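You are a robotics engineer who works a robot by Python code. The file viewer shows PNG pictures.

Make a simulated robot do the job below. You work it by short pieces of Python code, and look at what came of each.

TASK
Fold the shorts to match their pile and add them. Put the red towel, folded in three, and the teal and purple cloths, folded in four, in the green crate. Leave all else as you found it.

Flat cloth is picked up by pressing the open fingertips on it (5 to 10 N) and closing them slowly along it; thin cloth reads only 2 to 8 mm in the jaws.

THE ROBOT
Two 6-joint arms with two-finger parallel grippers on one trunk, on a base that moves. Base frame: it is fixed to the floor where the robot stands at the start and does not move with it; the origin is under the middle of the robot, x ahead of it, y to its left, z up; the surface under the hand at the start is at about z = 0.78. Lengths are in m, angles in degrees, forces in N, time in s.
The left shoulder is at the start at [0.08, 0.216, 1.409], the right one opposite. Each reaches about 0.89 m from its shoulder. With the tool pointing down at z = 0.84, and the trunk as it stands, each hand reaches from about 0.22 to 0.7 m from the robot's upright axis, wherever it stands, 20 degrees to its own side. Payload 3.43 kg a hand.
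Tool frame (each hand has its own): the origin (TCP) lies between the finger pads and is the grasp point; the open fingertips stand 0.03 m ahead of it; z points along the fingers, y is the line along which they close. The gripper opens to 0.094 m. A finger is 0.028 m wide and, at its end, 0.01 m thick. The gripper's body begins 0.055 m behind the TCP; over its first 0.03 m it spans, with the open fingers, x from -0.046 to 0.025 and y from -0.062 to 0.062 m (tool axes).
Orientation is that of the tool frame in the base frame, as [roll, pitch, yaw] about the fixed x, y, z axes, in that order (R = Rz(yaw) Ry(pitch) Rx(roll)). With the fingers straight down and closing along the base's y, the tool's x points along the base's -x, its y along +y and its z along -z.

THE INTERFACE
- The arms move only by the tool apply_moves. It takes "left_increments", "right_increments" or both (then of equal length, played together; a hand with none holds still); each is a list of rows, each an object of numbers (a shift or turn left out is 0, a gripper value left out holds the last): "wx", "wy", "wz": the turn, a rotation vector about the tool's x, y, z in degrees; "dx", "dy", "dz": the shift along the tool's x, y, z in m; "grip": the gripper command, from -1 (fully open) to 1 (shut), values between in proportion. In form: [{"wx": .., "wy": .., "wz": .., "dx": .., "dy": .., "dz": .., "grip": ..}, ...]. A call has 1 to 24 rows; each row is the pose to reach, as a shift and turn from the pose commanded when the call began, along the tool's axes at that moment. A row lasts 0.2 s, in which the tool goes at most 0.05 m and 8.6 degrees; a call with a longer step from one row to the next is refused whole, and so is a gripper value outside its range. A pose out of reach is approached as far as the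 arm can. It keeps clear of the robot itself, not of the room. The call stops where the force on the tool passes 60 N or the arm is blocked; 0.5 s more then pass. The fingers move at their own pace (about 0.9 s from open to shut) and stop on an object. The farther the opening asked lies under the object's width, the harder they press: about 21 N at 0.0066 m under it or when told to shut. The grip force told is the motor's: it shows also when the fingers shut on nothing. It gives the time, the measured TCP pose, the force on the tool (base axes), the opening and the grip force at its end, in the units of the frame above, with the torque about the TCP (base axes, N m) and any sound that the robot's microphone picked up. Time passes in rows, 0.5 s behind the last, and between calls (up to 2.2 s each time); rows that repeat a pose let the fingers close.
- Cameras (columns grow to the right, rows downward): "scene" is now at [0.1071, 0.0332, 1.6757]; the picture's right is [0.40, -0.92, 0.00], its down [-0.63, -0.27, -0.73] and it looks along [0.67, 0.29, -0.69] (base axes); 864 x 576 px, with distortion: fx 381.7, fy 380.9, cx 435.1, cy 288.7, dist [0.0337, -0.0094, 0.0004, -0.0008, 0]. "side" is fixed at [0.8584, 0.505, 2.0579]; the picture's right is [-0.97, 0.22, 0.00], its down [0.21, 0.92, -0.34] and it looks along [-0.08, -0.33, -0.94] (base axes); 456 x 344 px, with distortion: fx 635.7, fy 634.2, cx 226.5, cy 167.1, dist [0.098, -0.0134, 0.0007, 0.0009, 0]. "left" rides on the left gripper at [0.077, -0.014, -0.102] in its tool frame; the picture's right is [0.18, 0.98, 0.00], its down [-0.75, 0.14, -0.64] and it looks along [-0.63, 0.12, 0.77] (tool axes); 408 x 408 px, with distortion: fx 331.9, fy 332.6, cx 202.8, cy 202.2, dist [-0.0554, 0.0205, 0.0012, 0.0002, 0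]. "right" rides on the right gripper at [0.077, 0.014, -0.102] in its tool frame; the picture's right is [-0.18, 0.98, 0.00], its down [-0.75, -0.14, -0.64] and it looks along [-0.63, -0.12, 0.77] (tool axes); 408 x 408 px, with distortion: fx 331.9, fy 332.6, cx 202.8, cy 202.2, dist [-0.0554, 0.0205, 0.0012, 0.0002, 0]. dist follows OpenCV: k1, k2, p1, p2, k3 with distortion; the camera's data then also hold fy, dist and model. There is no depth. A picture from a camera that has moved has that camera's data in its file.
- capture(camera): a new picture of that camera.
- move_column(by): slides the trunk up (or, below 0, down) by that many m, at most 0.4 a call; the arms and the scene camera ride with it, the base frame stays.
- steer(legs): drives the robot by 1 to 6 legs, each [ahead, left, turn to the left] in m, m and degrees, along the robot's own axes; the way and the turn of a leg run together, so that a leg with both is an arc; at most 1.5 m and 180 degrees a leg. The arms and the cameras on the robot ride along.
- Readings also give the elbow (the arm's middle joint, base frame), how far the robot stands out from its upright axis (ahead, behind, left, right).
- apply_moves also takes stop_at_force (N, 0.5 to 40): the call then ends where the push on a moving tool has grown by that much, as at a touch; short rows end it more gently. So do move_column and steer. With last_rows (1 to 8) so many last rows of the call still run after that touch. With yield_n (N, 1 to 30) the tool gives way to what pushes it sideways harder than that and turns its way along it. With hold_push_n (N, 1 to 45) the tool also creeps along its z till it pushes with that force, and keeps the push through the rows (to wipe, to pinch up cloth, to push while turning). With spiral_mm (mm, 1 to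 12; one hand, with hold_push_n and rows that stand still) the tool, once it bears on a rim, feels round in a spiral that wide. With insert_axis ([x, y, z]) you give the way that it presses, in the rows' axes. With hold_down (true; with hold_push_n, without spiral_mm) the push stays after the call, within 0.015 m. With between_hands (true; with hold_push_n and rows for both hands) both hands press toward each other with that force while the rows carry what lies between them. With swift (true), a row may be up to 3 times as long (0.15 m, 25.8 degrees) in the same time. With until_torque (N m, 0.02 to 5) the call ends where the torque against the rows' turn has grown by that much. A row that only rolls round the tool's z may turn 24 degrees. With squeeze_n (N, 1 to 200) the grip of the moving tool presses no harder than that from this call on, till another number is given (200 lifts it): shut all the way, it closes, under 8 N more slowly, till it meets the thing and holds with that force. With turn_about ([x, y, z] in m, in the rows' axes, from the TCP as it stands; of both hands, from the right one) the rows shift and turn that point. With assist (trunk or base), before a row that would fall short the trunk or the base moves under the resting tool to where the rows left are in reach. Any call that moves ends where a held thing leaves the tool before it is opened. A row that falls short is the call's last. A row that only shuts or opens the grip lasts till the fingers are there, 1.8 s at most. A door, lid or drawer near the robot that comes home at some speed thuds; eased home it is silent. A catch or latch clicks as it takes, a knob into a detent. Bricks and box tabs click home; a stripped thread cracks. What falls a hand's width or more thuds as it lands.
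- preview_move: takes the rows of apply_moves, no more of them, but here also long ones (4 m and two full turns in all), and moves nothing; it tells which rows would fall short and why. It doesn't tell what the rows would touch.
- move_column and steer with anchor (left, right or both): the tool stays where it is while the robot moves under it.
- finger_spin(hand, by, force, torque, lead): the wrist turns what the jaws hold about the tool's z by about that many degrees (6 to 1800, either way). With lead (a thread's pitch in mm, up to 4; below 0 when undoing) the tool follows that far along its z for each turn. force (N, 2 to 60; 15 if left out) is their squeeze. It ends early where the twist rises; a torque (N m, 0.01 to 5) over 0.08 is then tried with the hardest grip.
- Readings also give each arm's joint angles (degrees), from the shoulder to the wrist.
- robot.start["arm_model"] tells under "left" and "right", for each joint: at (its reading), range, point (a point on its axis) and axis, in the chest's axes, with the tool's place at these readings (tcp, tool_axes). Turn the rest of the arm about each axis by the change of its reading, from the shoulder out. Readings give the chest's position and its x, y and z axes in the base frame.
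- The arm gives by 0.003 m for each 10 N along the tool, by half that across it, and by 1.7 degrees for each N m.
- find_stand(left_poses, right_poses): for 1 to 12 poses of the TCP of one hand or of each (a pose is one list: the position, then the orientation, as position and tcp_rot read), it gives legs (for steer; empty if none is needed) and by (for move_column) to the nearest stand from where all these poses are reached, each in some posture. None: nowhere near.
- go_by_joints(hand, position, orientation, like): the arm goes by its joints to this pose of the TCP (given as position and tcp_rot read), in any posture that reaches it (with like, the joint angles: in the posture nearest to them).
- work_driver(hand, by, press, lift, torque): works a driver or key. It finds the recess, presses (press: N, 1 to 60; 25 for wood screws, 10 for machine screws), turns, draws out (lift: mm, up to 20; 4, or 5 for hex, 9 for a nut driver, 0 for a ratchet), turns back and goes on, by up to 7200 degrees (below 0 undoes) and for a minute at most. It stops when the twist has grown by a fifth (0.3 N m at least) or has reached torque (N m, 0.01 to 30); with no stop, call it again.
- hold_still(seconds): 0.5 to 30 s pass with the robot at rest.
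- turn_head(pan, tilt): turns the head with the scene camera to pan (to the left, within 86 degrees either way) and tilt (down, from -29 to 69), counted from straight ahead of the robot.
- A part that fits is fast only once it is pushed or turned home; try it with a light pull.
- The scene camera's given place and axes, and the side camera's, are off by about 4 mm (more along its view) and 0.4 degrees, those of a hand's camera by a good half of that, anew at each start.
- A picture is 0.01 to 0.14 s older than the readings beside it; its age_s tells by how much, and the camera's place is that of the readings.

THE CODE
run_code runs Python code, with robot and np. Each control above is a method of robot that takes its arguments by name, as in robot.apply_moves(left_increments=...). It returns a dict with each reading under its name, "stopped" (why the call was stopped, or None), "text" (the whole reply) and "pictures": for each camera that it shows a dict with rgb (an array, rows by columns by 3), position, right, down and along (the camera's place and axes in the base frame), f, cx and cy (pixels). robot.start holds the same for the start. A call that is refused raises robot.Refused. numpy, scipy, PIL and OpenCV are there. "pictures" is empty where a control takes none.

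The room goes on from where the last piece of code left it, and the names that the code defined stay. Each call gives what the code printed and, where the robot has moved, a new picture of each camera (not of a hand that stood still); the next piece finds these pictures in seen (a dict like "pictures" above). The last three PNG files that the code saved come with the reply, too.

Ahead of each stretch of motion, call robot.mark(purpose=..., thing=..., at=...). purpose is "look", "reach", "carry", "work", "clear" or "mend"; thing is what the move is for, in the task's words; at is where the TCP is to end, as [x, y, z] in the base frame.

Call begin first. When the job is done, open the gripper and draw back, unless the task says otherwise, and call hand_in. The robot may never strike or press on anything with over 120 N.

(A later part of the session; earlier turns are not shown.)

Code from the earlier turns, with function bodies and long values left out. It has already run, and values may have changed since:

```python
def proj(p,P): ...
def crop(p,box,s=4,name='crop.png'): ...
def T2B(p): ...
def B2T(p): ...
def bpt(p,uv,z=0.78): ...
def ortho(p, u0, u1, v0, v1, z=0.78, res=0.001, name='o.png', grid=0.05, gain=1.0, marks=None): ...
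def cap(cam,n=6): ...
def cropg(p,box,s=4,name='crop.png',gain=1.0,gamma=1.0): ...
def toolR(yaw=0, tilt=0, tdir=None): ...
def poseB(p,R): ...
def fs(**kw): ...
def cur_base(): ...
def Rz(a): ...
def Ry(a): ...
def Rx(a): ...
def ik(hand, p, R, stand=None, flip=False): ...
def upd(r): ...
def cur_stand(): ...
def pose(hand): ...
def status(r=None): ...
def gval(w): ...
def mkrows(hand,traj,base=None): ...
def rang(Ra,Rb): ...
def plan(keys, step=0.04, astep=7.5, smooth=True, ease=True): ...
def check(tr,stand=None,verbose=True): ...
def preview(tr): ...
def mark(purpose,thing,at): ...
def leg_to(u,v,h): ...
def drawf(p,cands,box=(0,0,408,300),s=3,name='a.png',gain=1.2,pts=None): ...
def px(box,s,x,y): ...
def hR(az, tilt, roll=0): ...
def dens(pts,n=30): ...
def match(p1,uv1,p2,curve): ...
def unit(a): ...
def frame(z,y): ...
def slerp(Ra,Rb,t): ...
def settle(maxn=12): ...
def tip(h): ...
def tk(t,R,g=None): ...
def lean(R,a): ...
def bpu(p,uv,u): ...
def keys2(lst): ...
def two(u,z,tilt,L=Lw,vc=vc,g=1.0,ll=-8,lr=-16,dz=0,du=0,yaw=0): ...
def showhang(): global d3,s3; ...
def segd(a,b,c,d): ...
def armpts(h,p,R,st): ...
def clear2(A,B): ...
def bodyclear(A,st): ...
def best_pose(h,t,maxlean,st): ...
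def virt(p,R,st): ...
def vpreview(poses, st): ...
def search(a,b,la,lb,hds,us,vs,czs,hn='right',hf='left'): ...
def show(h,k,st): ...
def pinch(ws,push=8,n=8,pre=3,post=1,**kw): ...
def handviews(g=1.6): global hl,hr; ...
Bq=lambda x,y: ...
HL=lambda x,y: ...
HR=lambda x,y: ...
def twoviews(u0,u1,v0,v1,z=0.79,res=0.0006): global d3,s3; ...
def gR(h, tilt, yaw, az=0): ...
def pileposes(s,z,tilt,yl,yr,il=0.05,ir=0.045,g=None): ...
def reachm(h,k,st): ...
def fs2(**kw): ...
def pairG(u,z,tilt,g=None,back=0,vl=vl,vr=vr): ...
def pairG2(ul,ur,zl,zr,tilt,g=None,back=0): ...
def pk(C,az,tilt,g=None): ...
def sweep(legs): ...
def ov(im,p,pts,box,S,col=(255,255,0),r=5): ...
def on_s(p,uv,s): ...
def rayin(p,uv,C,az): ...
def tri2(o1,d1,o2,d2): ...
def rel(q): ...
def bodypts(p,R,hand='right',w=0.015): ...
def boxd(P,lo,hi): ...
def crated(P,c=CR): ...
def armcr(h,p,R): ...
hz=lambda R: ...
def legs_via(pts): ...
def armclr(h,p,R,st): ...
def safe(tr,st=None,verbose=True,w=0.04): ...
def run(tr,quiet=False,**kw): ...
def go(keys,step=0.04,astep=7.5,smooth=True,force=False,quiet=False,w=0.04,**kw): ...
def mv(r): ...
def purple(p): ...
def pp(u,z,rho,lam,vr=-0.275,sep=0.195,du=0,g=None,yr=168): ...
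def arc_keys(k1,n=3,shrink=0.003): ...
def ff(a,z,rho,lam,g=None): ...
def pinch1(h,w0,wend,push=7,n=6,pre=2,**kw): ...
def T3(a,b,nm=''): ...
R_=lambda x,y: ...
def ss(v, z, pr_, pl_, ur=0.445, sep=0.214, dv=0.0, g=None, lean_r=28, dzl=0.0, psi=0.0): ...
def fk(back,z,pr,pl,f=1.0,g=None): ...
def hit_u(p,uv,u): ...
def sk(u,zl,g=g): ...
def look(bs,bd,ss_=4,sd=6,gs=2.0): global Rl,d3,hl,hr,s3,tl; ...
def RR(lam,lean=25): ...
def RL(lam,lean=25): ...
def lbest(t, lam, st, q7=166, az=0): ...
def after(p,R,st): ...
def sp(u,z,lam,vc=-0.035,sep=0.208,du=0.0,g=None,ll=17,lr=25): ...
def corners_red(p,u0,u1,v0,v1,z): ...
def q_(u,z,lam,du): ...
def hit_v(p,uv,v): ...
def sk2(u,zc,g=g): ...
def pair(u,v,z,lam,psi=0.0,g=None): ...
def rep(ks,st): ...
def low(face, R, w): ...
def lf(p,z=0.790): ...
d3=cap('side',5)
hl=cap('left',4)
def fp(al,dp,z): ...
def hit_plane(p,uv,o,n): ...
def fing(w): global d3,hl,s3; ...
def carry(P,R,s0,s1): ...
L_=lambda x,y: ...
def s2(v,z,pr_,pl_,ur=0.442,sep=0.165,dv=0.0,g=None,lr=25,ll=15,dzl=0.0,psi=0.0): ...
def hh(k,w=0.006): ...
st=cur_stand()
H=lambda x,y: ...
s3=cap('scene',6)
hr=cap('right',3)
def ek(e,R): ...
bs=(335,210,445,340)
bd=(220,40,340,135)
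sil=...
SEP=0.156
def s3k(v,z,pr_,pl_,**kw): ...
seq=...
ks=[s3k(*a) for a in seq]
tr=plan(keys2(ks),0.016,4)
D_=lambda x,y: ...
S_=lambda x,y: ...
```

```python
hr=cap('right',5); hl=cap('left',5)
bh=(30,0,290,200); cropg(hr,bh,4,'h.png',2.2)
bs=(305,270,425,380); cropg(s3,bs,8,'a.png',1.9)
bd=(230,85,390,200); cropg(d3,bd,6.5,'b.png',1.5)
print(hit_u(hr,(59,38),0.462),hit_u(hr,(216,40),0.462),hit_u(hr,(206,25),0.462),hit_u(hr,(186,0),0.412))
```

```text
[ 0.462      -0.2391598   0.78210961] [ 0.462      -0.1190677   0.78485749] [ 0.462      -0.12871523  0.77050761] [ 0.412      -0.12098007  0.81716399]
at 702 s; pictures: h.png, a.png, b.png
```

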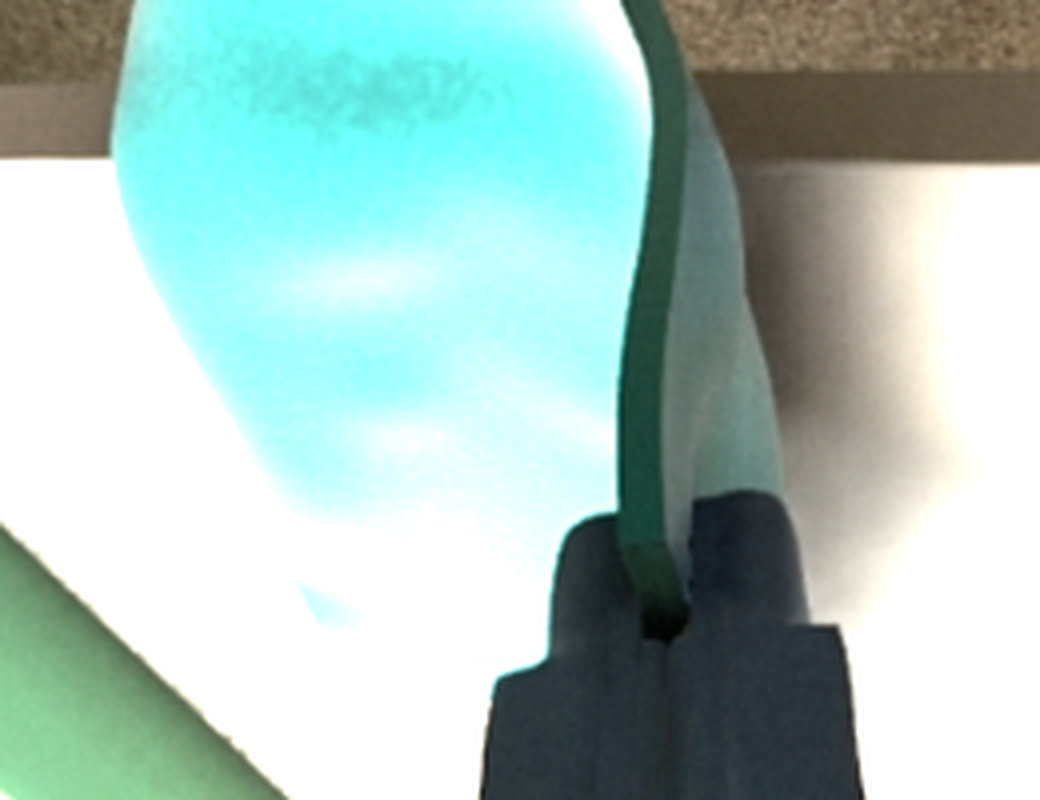

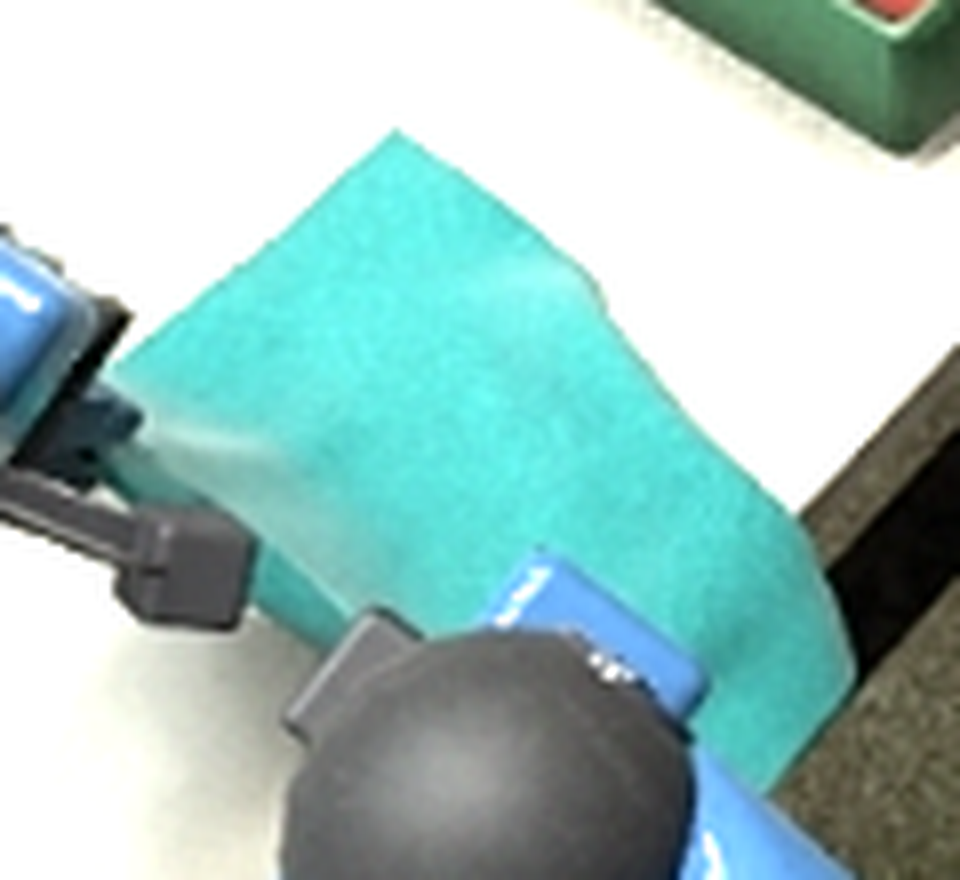

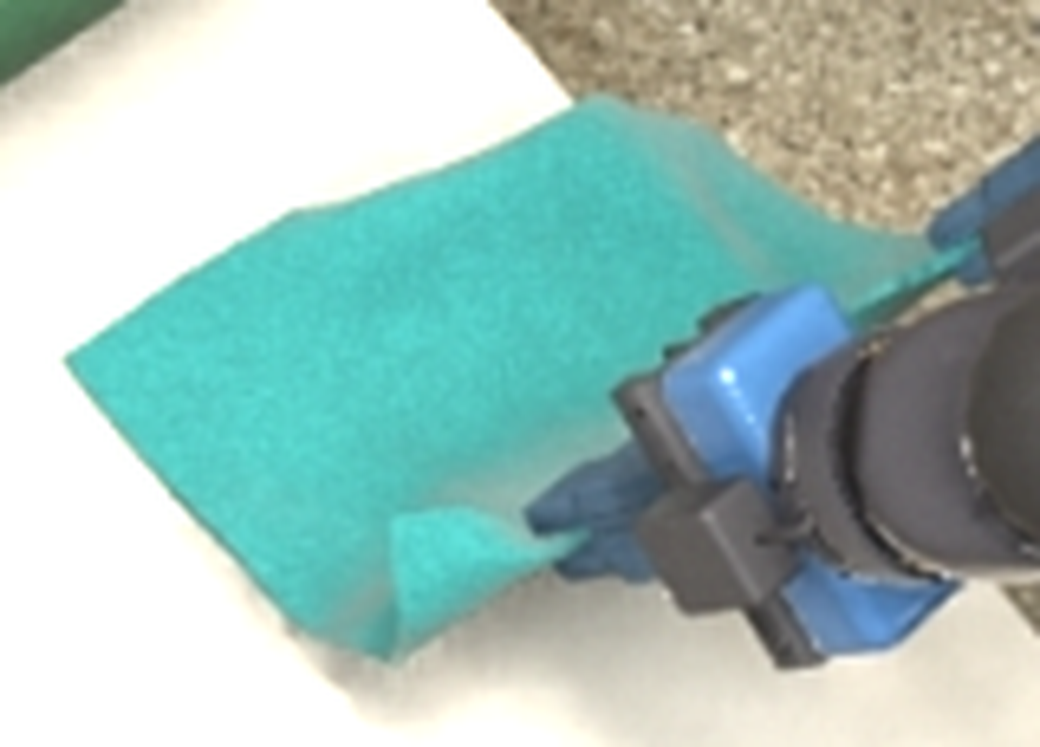

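```python
def fk(back,z,pr_,pl_,f,g=None,vR=-0.211):
    return s3k(vR+back,z,pr_,pl_,psi=-6*f,dv=-0.018*f,sep=0.154,g=g)
seq=[(0.092,0.883,9,14,0.7),(0.068,0.872,2,5,1),(0.037,0.847,-5,-4,1),(0.010,0.815,-9,-9,1),(0,0.795,-10,-10,1)]
ks=[fk(*a) for a in seq]; rep(ks,st); print([(k[0][0]+k[0][1][:,2]*0.03).round(3) for k in ks])
mark('work','teal cloth: first fold',ks[-1][1][0])
tr=plan(keys2(ks),0.014,4); check(tr); safe(tr,w=0.006)
r=go(keys2(ks),0.014,4,w=0.006)
look((270,200,520,450),(210,20,410,200),3.8,4.5)
```

```text
[ 0.22 20.98  0.27] [ 0.2  27.99  0.2 ] aa 0.136 [  2.   7.   0. 107.  -1. -94.  47.] [-48.   8.   0. 104.  -8. -87.  -3.] 0.38
[ 0.17 17.78  0.29] [ 0.19 29.55  0.21] aa 0.132 [ -4.  15.   0.  96.  -8. -97.  48.] [-42.   9.   0. 102.   0. -85.  -5.] 0.33
[ 0.11 18.44  0.32] [ 0.17 33.04  0.23] aa 0.138 [ -8.  23.   0.  80. -15. -97.  52.] [-34.  10.   0.  96.  10. -82. -11.] 0.27
[ 0.06 24.09  0.34] [ 0.14 37.5   0.24] aa 0.148 [-11.  30.   0.  61. -17. -91.  56.] [-29.  11.   0.  88.  16. -77. -16.] 0.22
[ 0.04 28.9   0.35] [ 0.12 40.58  0.24] aa 0.153 [-12.  34.   0.  52. -18. -86.  58.] [-27.  12.   0.  83.  17. -74. -19.] 0.19
[array([ 0.593, -0.143,  0.883]), array([ 0.591, -0.177,  0.872]), array([ 0.591, -0.208,  0.847]), array([ 0.591, -0.235,  0.815]), array([ 0.591, -0.245,  0.795])]
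left rows 14 min margin 17.5 at 6 q [ -5.  17.   0.  92. -10. -98.  49.] max dq 7 elbow zmin 1.00
right rows 14 min margin 28.1 at 3 q [-47.   8.   0. 104.  -7. -87.  -3.] max dq 3 elbow zmin 1.01
left arm-crate 0.192 arm-table 0.239 body-crate 0.047 finger-crate 0.079 body-table 0.079 umax 0.621
right arm-crate 0.270 arm-table 0.257 body-crate 0.112 finger-crate 0.148 body-table 0.121 umax 0.454
arm-arm 0.132 hand-hand 0.021
left [ 0.5828 -0.2488  0.8241] z-axis [ 0.28  0.13 -0.95] y [0.11 0.98 0.16] open 0.0049 gf 21.6 F [-2.8  1.9  0.5] q [-11.7, 32.9, 0.0, 53.5, -17.9, -86.2, 57.6]
right [ 0.4269 -0.2144  0.8219] z-axis [ 0.44  0.12 -0.89] y [0.1  0.98 0.19] open 0.0031 gf 20.9 F [ 0.2 -1.6 -0.1] q [-26.6, 12.4, 0.0, 82.5, 18.2, -74.6, -19.1]
stand [  0.067   0.143 -52.167   1.36 ] t 705.1 stopped None
EXTRA ["left joints allow a turn about the tool's z of: [230.0, -110.0]", "right joints allow a turn about the tool's z of: [190.0, -150.0]", 'stops so far: 2']
at 705 s; pictures: scene, right, left, side, a.png, b.png, h.png
```

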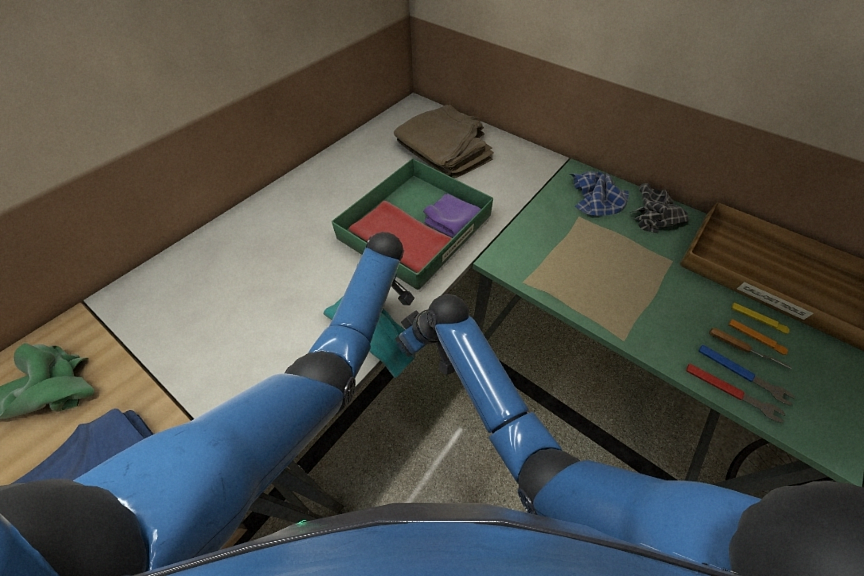

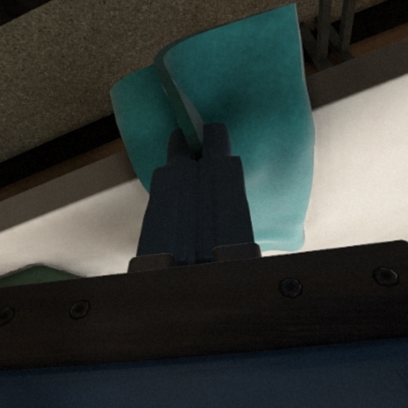

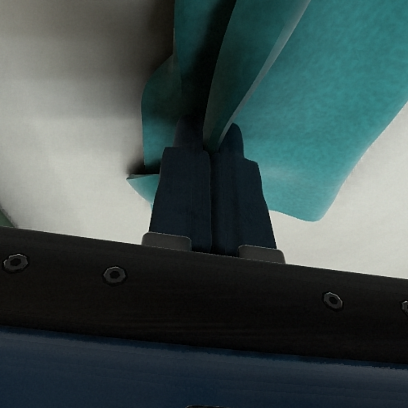

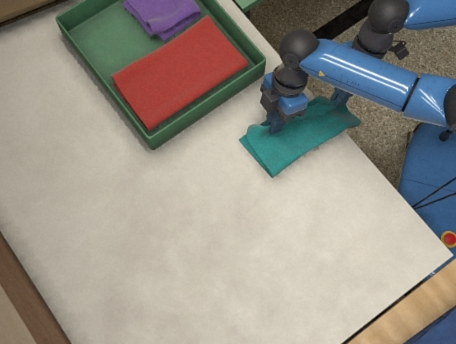

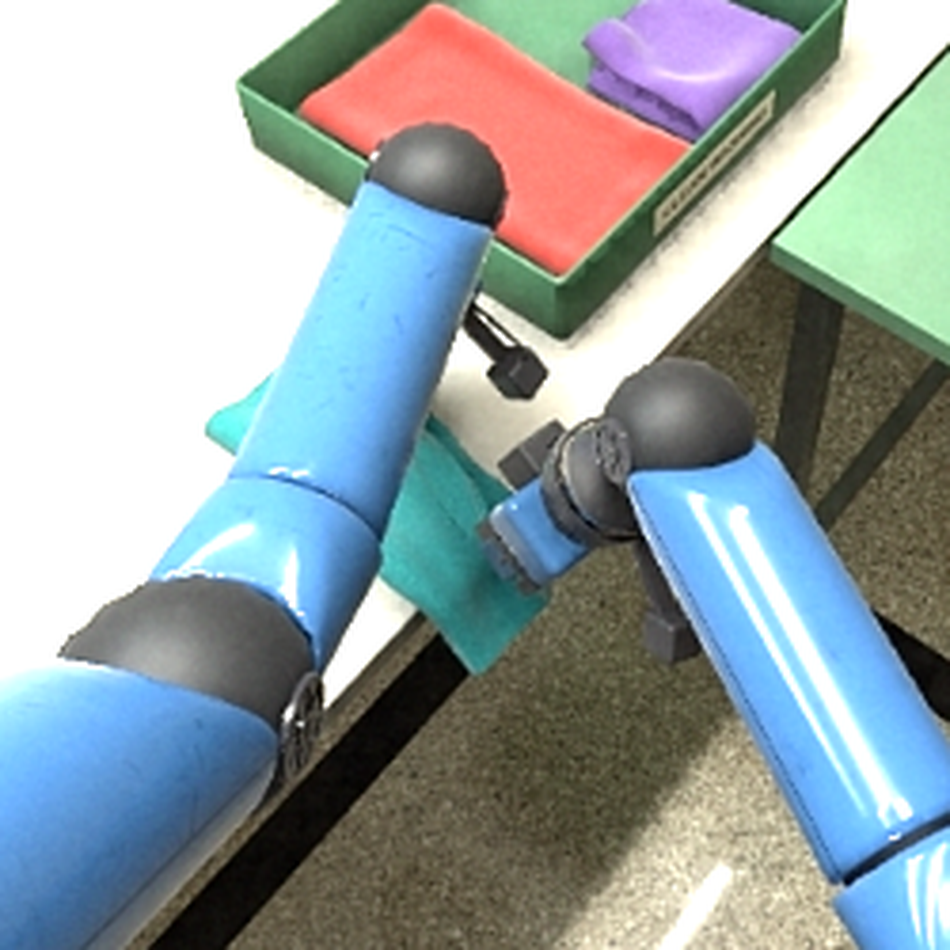

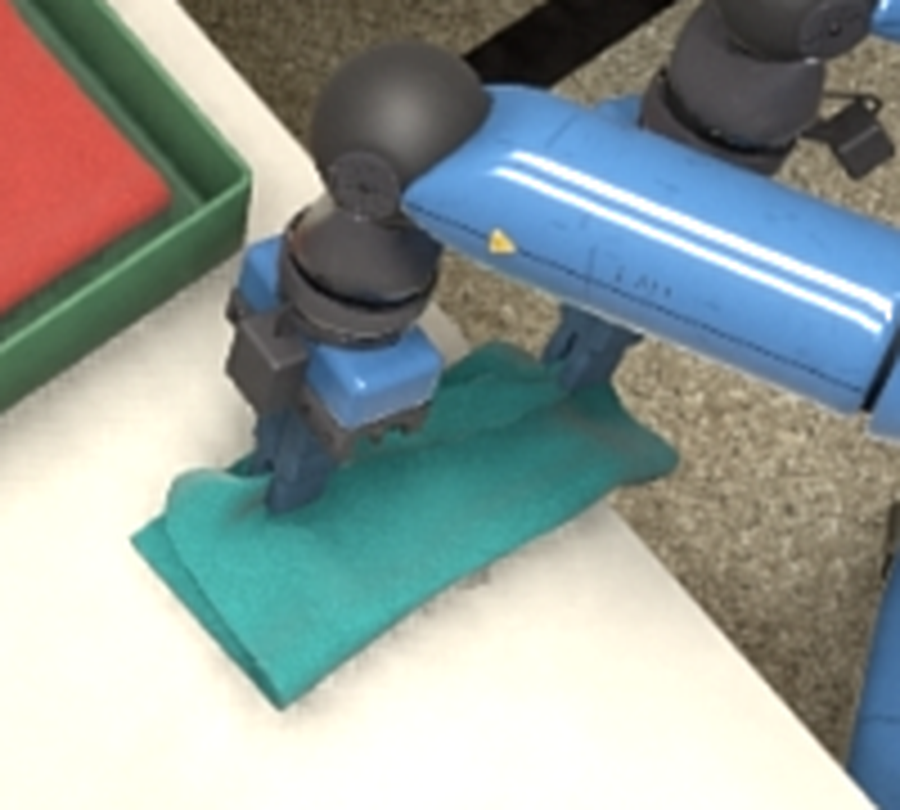

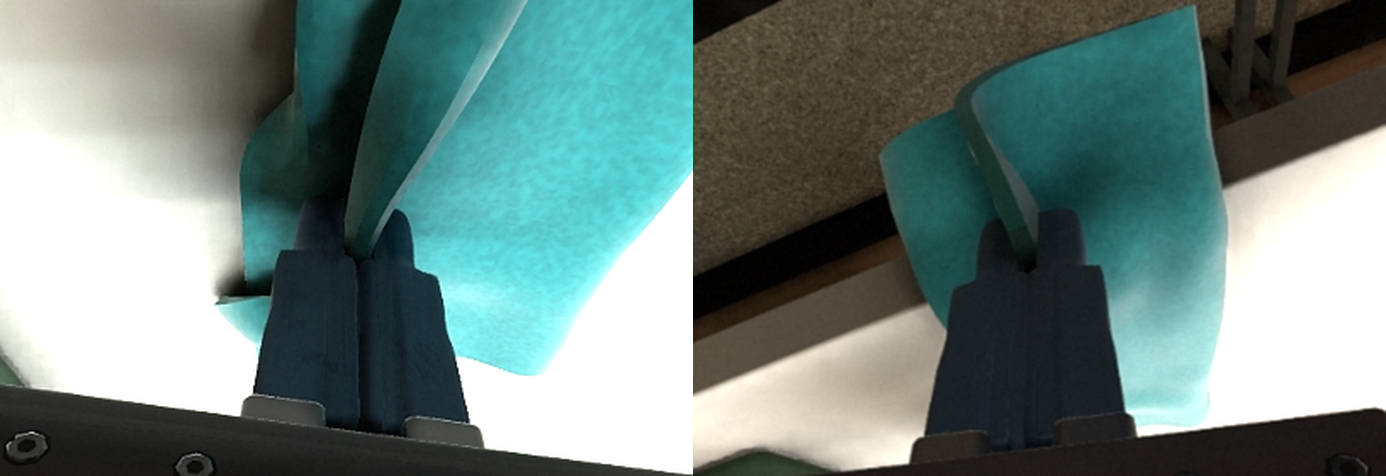

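```python
twoviews(0.38,0.72,-0.34,-0.06,z=0.786,res=0.0005)
Rl=pose('left')[1]; tl=tip('left')
print(hit_u(hr,(132,187),0.462),hit_u(hr,(135,180),0.462),hit_u(hr,(314,115),0.462))
D_=lambda x,y:(d3,px((210,20),4.5,x,y)); S_=lambda x,y:(s3,px((270,200),3.8,x,y))
T3(S_(480,675),(hr,(296,4)),'near fold corner')
T3(D_(178,480),(hl,(127,178)),'top far corner')
for p in [(135,540),(283,710),(165,510)]: print(bpt(*D_(*p),0.786).round(3))
for uv in [(142,110),(143,160),(174,20)]: print(bpt(hl,uv,0.784).round(3))
print(tip('left'),tip('right'))
```

```text
[ 0.462      -0.2551429   0.78690591] [ 0.462      -0.2526616   0.78335992] [ 0.462      -0.15199264  0.78614682]
near fold corner [ 0.4123 -0.1512  0.7636] 0.0022 in left tip frame [ 0.1927  0.0678 -0.0071]
top far corner [ 0.6247 -0.2852  0.786 ] 0.0053 in left tip frame [-0.0354 -0.0375  0.0132]
[ 0.66  -0.275  0.786]
[ 0.655 -0.164  0.786]
[ 0.639 -0.279  0.786]
[ 0.578 -0.271  0.784]
[ 0.612 -0.273  0.784]
[ 0.539 -0.257  0.784]
[ 0.59115691 -0.2449085   0.79554507] [ 0.44011389 -0.21069377  0.79522073]
at 705 s; pictures: o.png
```

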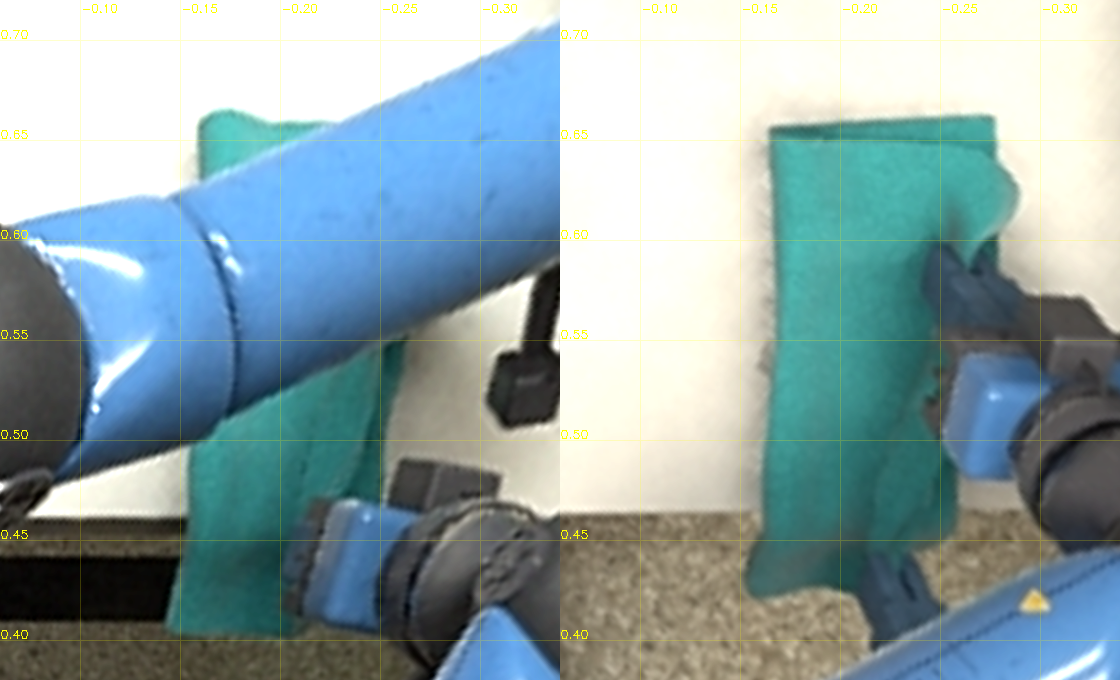

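```python
hr=cap('right',8); hl=cap('left',6); d3=cap('side',10)
cropg(hr,(90,0,340,265),3.8,'h.png',2.8)
cropg(hl,(100,0,408,240),3.4,'a.png',2.2)
cropg(d3,(230,85,370,190),7.5,'b.png',1.9)
```

```text
at 705 s; pictures: h.png, a.png, b.png
```

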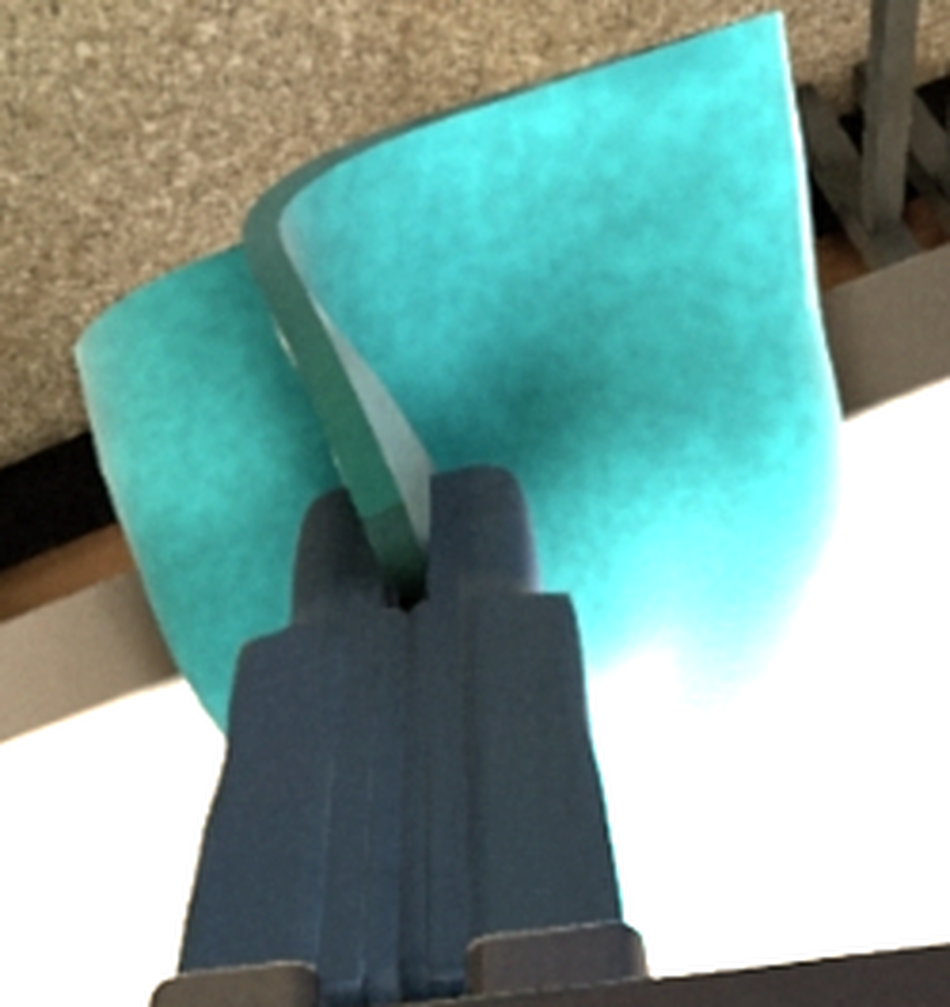

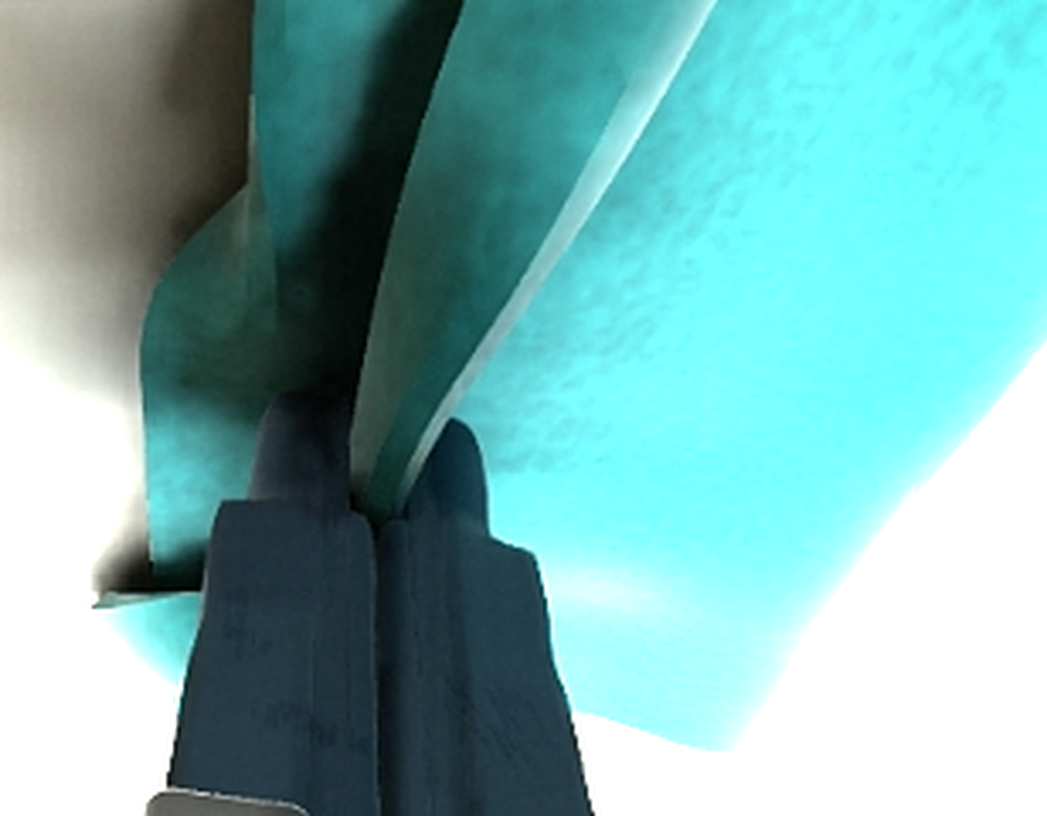

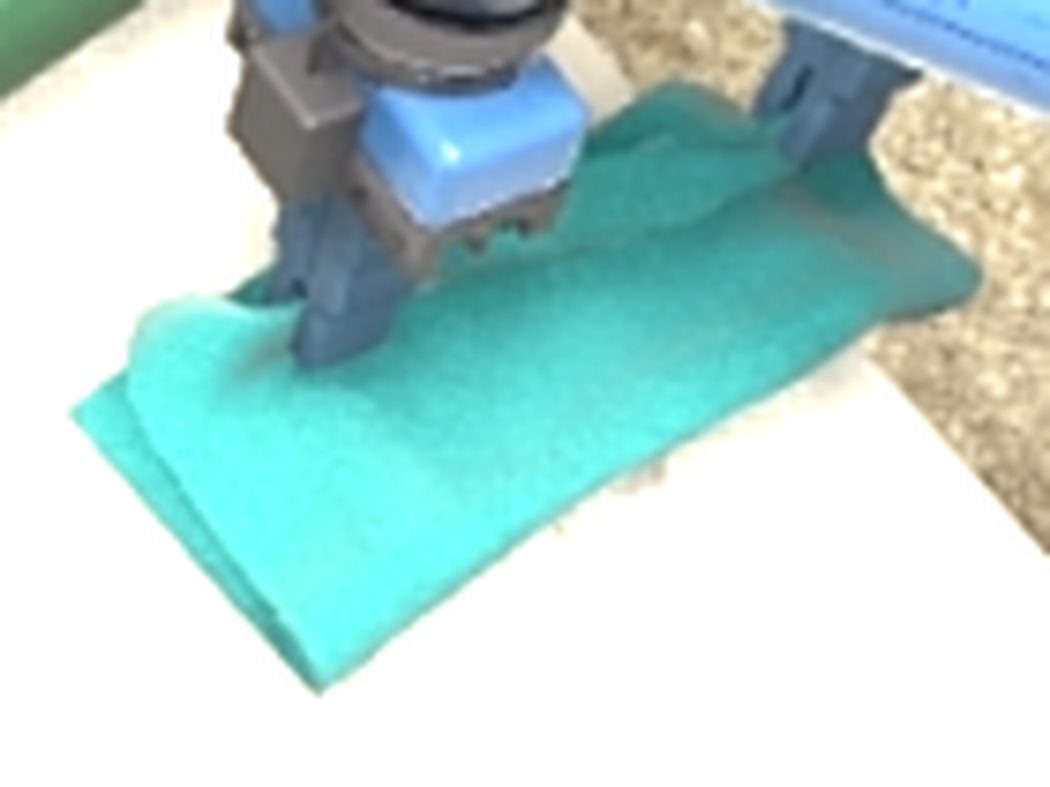

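```python
Rl=pose('left')[1]; Rr=pose('right')[1]; tl=tip('left'); trr=tip('right')
def both(dl_,dr_,w_): return ((*tk(tl+dl_,Rl)[:2],gval(w_) if w_ else 1.0),(*tk(trr+dr_,Rr)[:2],gval(w_) if w_ else 1.0))
rows=[both([0,0,0],[0,-0.004,0],0),both([0,0,0],[0,-0.007,0],0),both([0,0,0.001],[0,-0.007,0],0.02),both([0,0,0.002],[0,-0.007,0.001],0.036),both([0,0,0.004],[0,-0.007,0.003],0.05),both([0,-0.002,0.008],[0,-0.009,0.007],0.056),
      both([0,-0.008,0.02],[0,-0.015,0.02],0.056),both([-0.003,-0.010,0.042],[-0.006,-0.018,0.04],0.056),both([-0.006,-0.004,0.07],[-0.02,-0.016,0.06],0.056)]
tr=keys2(rows); check(tr); safe(tr,w=0.056)
# next poses: left parks aside, right heads for the scoop
kl=[tk((0.60,-0.16,0.93),Rx(-5)@hR(-5,24,0)),tk((0.60,0.02,0.97),hR(-15,40,0))]
kr=[tk((0.385,-0.215,0.86),hR(-3,45,-30)),tk((0.365,-0.205,0.815),hR(-3,72,-70),gval(0.076))]
for k in kl: print(ik('left',*k[:2])[0].round(0),np.round(reachm('left',k,st)[:2],3))
for k in kr+[(low([0.477,-0.205,0.726],hR(-3,88,-90),0.076),hR(-3,88,-90)),(low([0.39,-0.205,0.726],hR(-3,88,-90),0.076),hR(-3,88,-90))]: 
    a=reachm('right',k,st); print(ik('right',*k[:2])[0].round(0),np.round(a[:2],3),round(bodyclear(a[2],st),3))
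```

```text
left rows 9 min margin 16.1 at 8 q [-12.  32.   0.  67. -18. -99.  54.] max dq 7 elbow zmin 1.07
right rows 9 min margin 28.9 at 8 q [-23.  11.   0.  95.  19. -86. -18.] max dq 6 elbow zmin 1.01
left arm-crate 0.194 arm-table 0.239 body-crate 0.048 finger-crate 0.053 body-table 0.080 umax 0.618
right arm-crate 0.266 arm-table 0.257 body-crate 0.107 finger-crate 0.117 body-table 8.220 umax 0.456
arm-arm 0.154 hand-hand 0.021
[  -5.   13.    0.  108.  -17. -101.   48.] [ 0.22  14.299]
[ 10. -15.   0. 139. -17. -88.  22.] [0.374 7.823]
[-23.  -7.   0. 109.  21. -62.   0.] [ 0.225 38.348] 0.23
[-17. -15.   0.  91.  78. -32. -18.] [ 0.152 51.006] 0.23
[-27.  14.   0.  32. 148. -46. -68.] [9.00e-03 1.57e+01] 0.249
[-19.  -2.   0.  54. 135. -46. -56.] [ 0.043 29.471] 0.232
at 705 s; pictures: none, as the robot has not moved
```

```python
mark('clear','teal cloth, folded once',rows[-1][1][0])
r=run(tr)
look((270,200,520,450),(210,20,410,200),3.8,4.5)
```

```text
left [ 0.5781 -0.2534  0.8933] z-axis [ 0.27  0.14 -0.95] y [0.1  0.98 0.17] open 0.0562 gf 0.0 F [-0.4 -1.8  0.3] q [-12.3, 32.6, 0.0, 66.6, -18.0, -99.1, 54.5]
right [ 0.4068 -0.23    0.8812] z-axis [ 0.43  0.12 -0.89] y [0.1  0.98 0.18] open 0.0562 gf 0.1 F [ 0.1 -2.6 -0.5] q [-23.7, 11.3, 0.0, 94.8, 18.3, -86.4, -18.3]
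stand [  0.068   0.142 -52.167   1.36 ] t 708.1 stopped None
EXTRA ["left joints allow a turn about the tool's z of: [220.0, -110.0]", "right joints allow a turn about the tool's z of: [190.0, -150.0]", 'stops so far: 2']
at 709 s; pictures: scene, right, left, side, a.png, b.png, h.png
```

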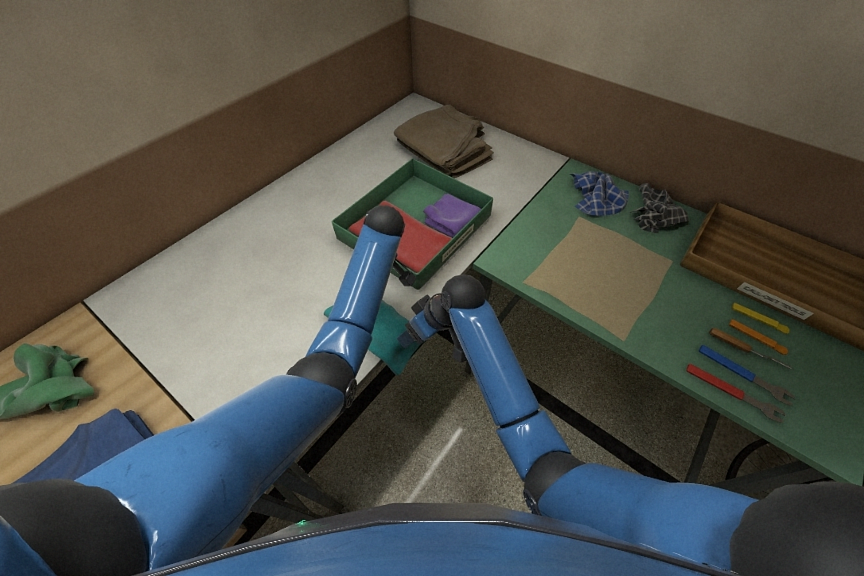

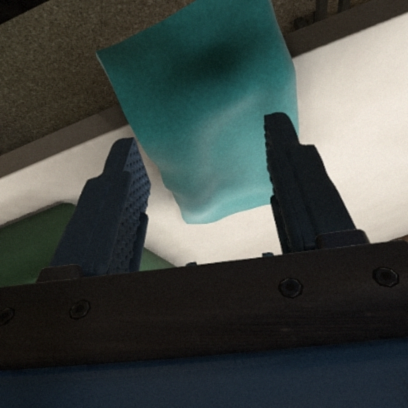

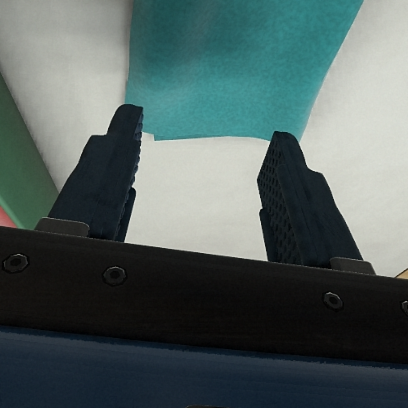

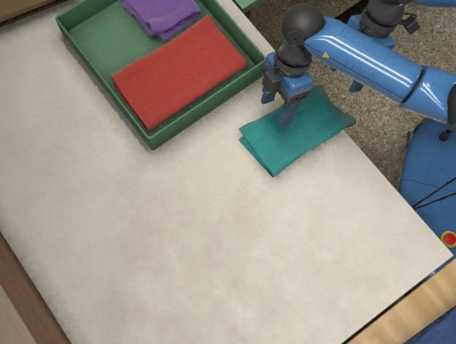

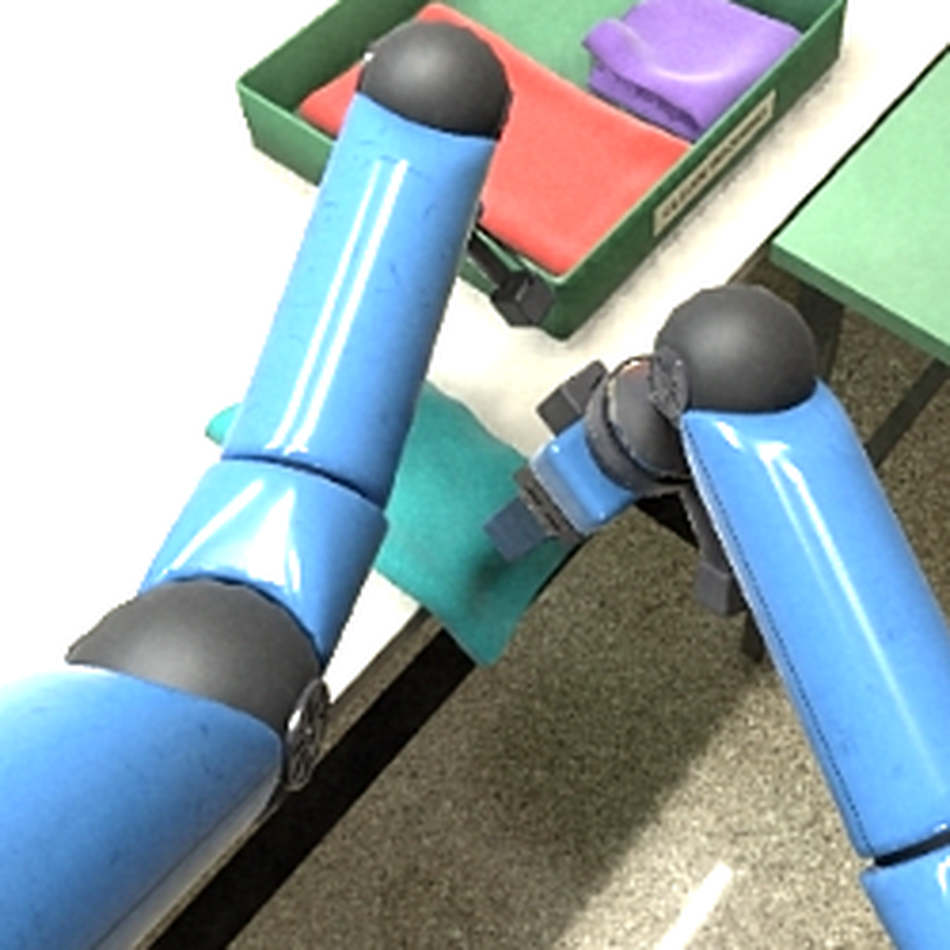

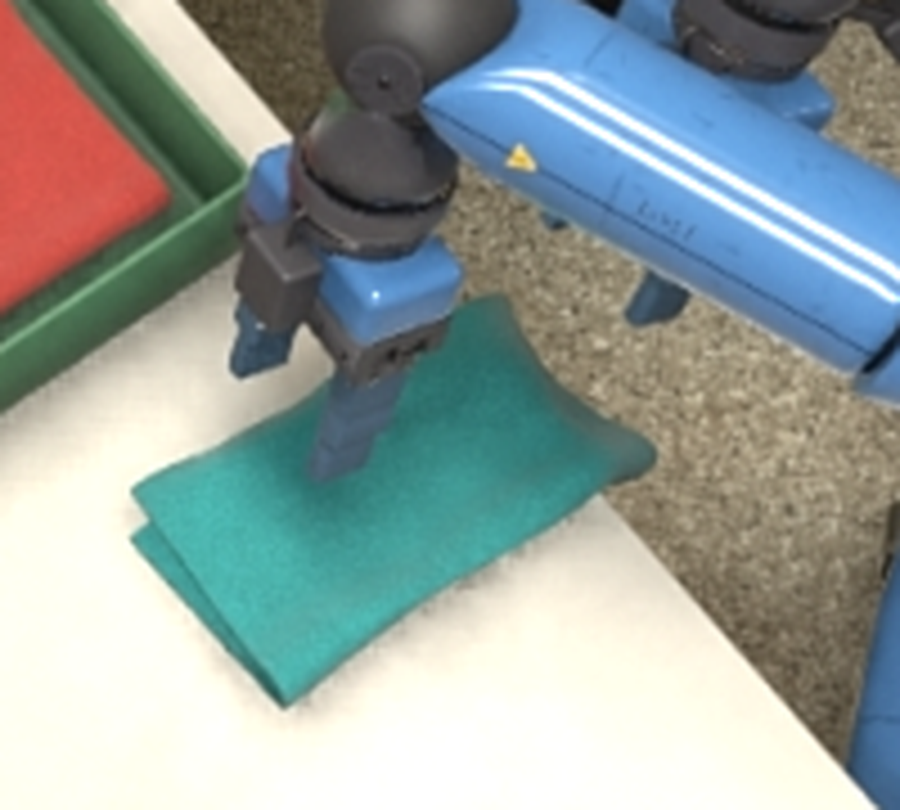

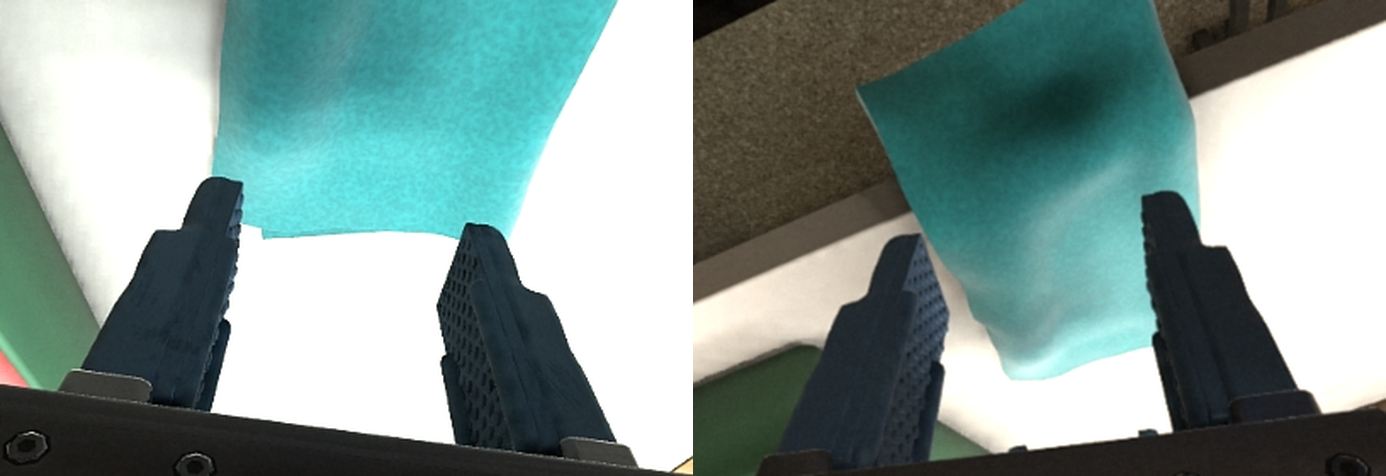

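```python
kl=[tk((0.60,-0.16,0.93),Rx(-5)@hR(-5,24,0)),tk((0.66,0.04,0.975),hR(-15,38,0),gval(0.056))]
kr=[tk((0.375,-0.222,0.845),hR(-3,52,-40)),tk((0.36,-0.215,0.775),hR(-3,84,-90),gval(0.076))]
tr=plan({'left':kl,'right':kr},0.035,7.5); check(tr); safe(tr,w=0.076)
mark('reach','teal cloth: the overhanging short side',kr[-1][0])
r=go({'left':kl,'right':kr},0.035,7.5,w=0.076)
twoviews(0.38,0.72,-0.34,-0.08,z=0.787,res=0.0005)
hr=cap('right',5); cropg(hr,(0,0,408,300),2.5,'h.png',2.0)
```

```text
left rows 14 min margin 12.7 at 13 q [ 22.  -7.   0. 134.  -9. -90.  12.] max dq 9 elbow zmin 1.00
right rows 14 min margin 31.1 at 0 q [-23.   9.   0.  97.  20. -84. -16.] max dq 14 elbow zmin 1.00
left arm-crate 0.268 arm-table 0.259 body-crate 0.106 finger-crate 0.073 body-table 0.158 umax 0.683
right arm-crate 0.322 arm-table 0.322 body-crate 0.155 finger-crate 0.130 body-table 8.220 umax 0.433
arm-arm 0.178 hand-hand 0.047
left [0.6421 0.0447 0.9993] z-axis [ 0.6  -0.16 -0.79] y [ 0.26  0.97 -0.  ] open 0.0562 gf 0.0 F [-1.3 -1.4 -1.6] q [22.3, -6.7, 0.0, 134.3, -9.0, -90.4, 11.7]
right [ 0.3298 -0.2132  0.7778] z-axis [ 0.99 -0.05 -0.1 ] y [ 0.1  -0.01  0.99] open 0.0761 gf 0.1 F [ 3.8 -2.  -3.9] q [-12.5, -8.5, 0.0, 66.9, 119.2, -42.9, -41.6]
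stand [  0.067   0.143 -52.169   1.36 ] t 712.1 stopped None
EXTRA ["left joints allow a turn about the tool's z of: [180.0, -160.0]", "right joints allow a turn about the tool's z of: [210.0, -130.0]", 'stops so far: 2']
at 712 s; pictures: scene, right, left, side, o.png, h.png
```

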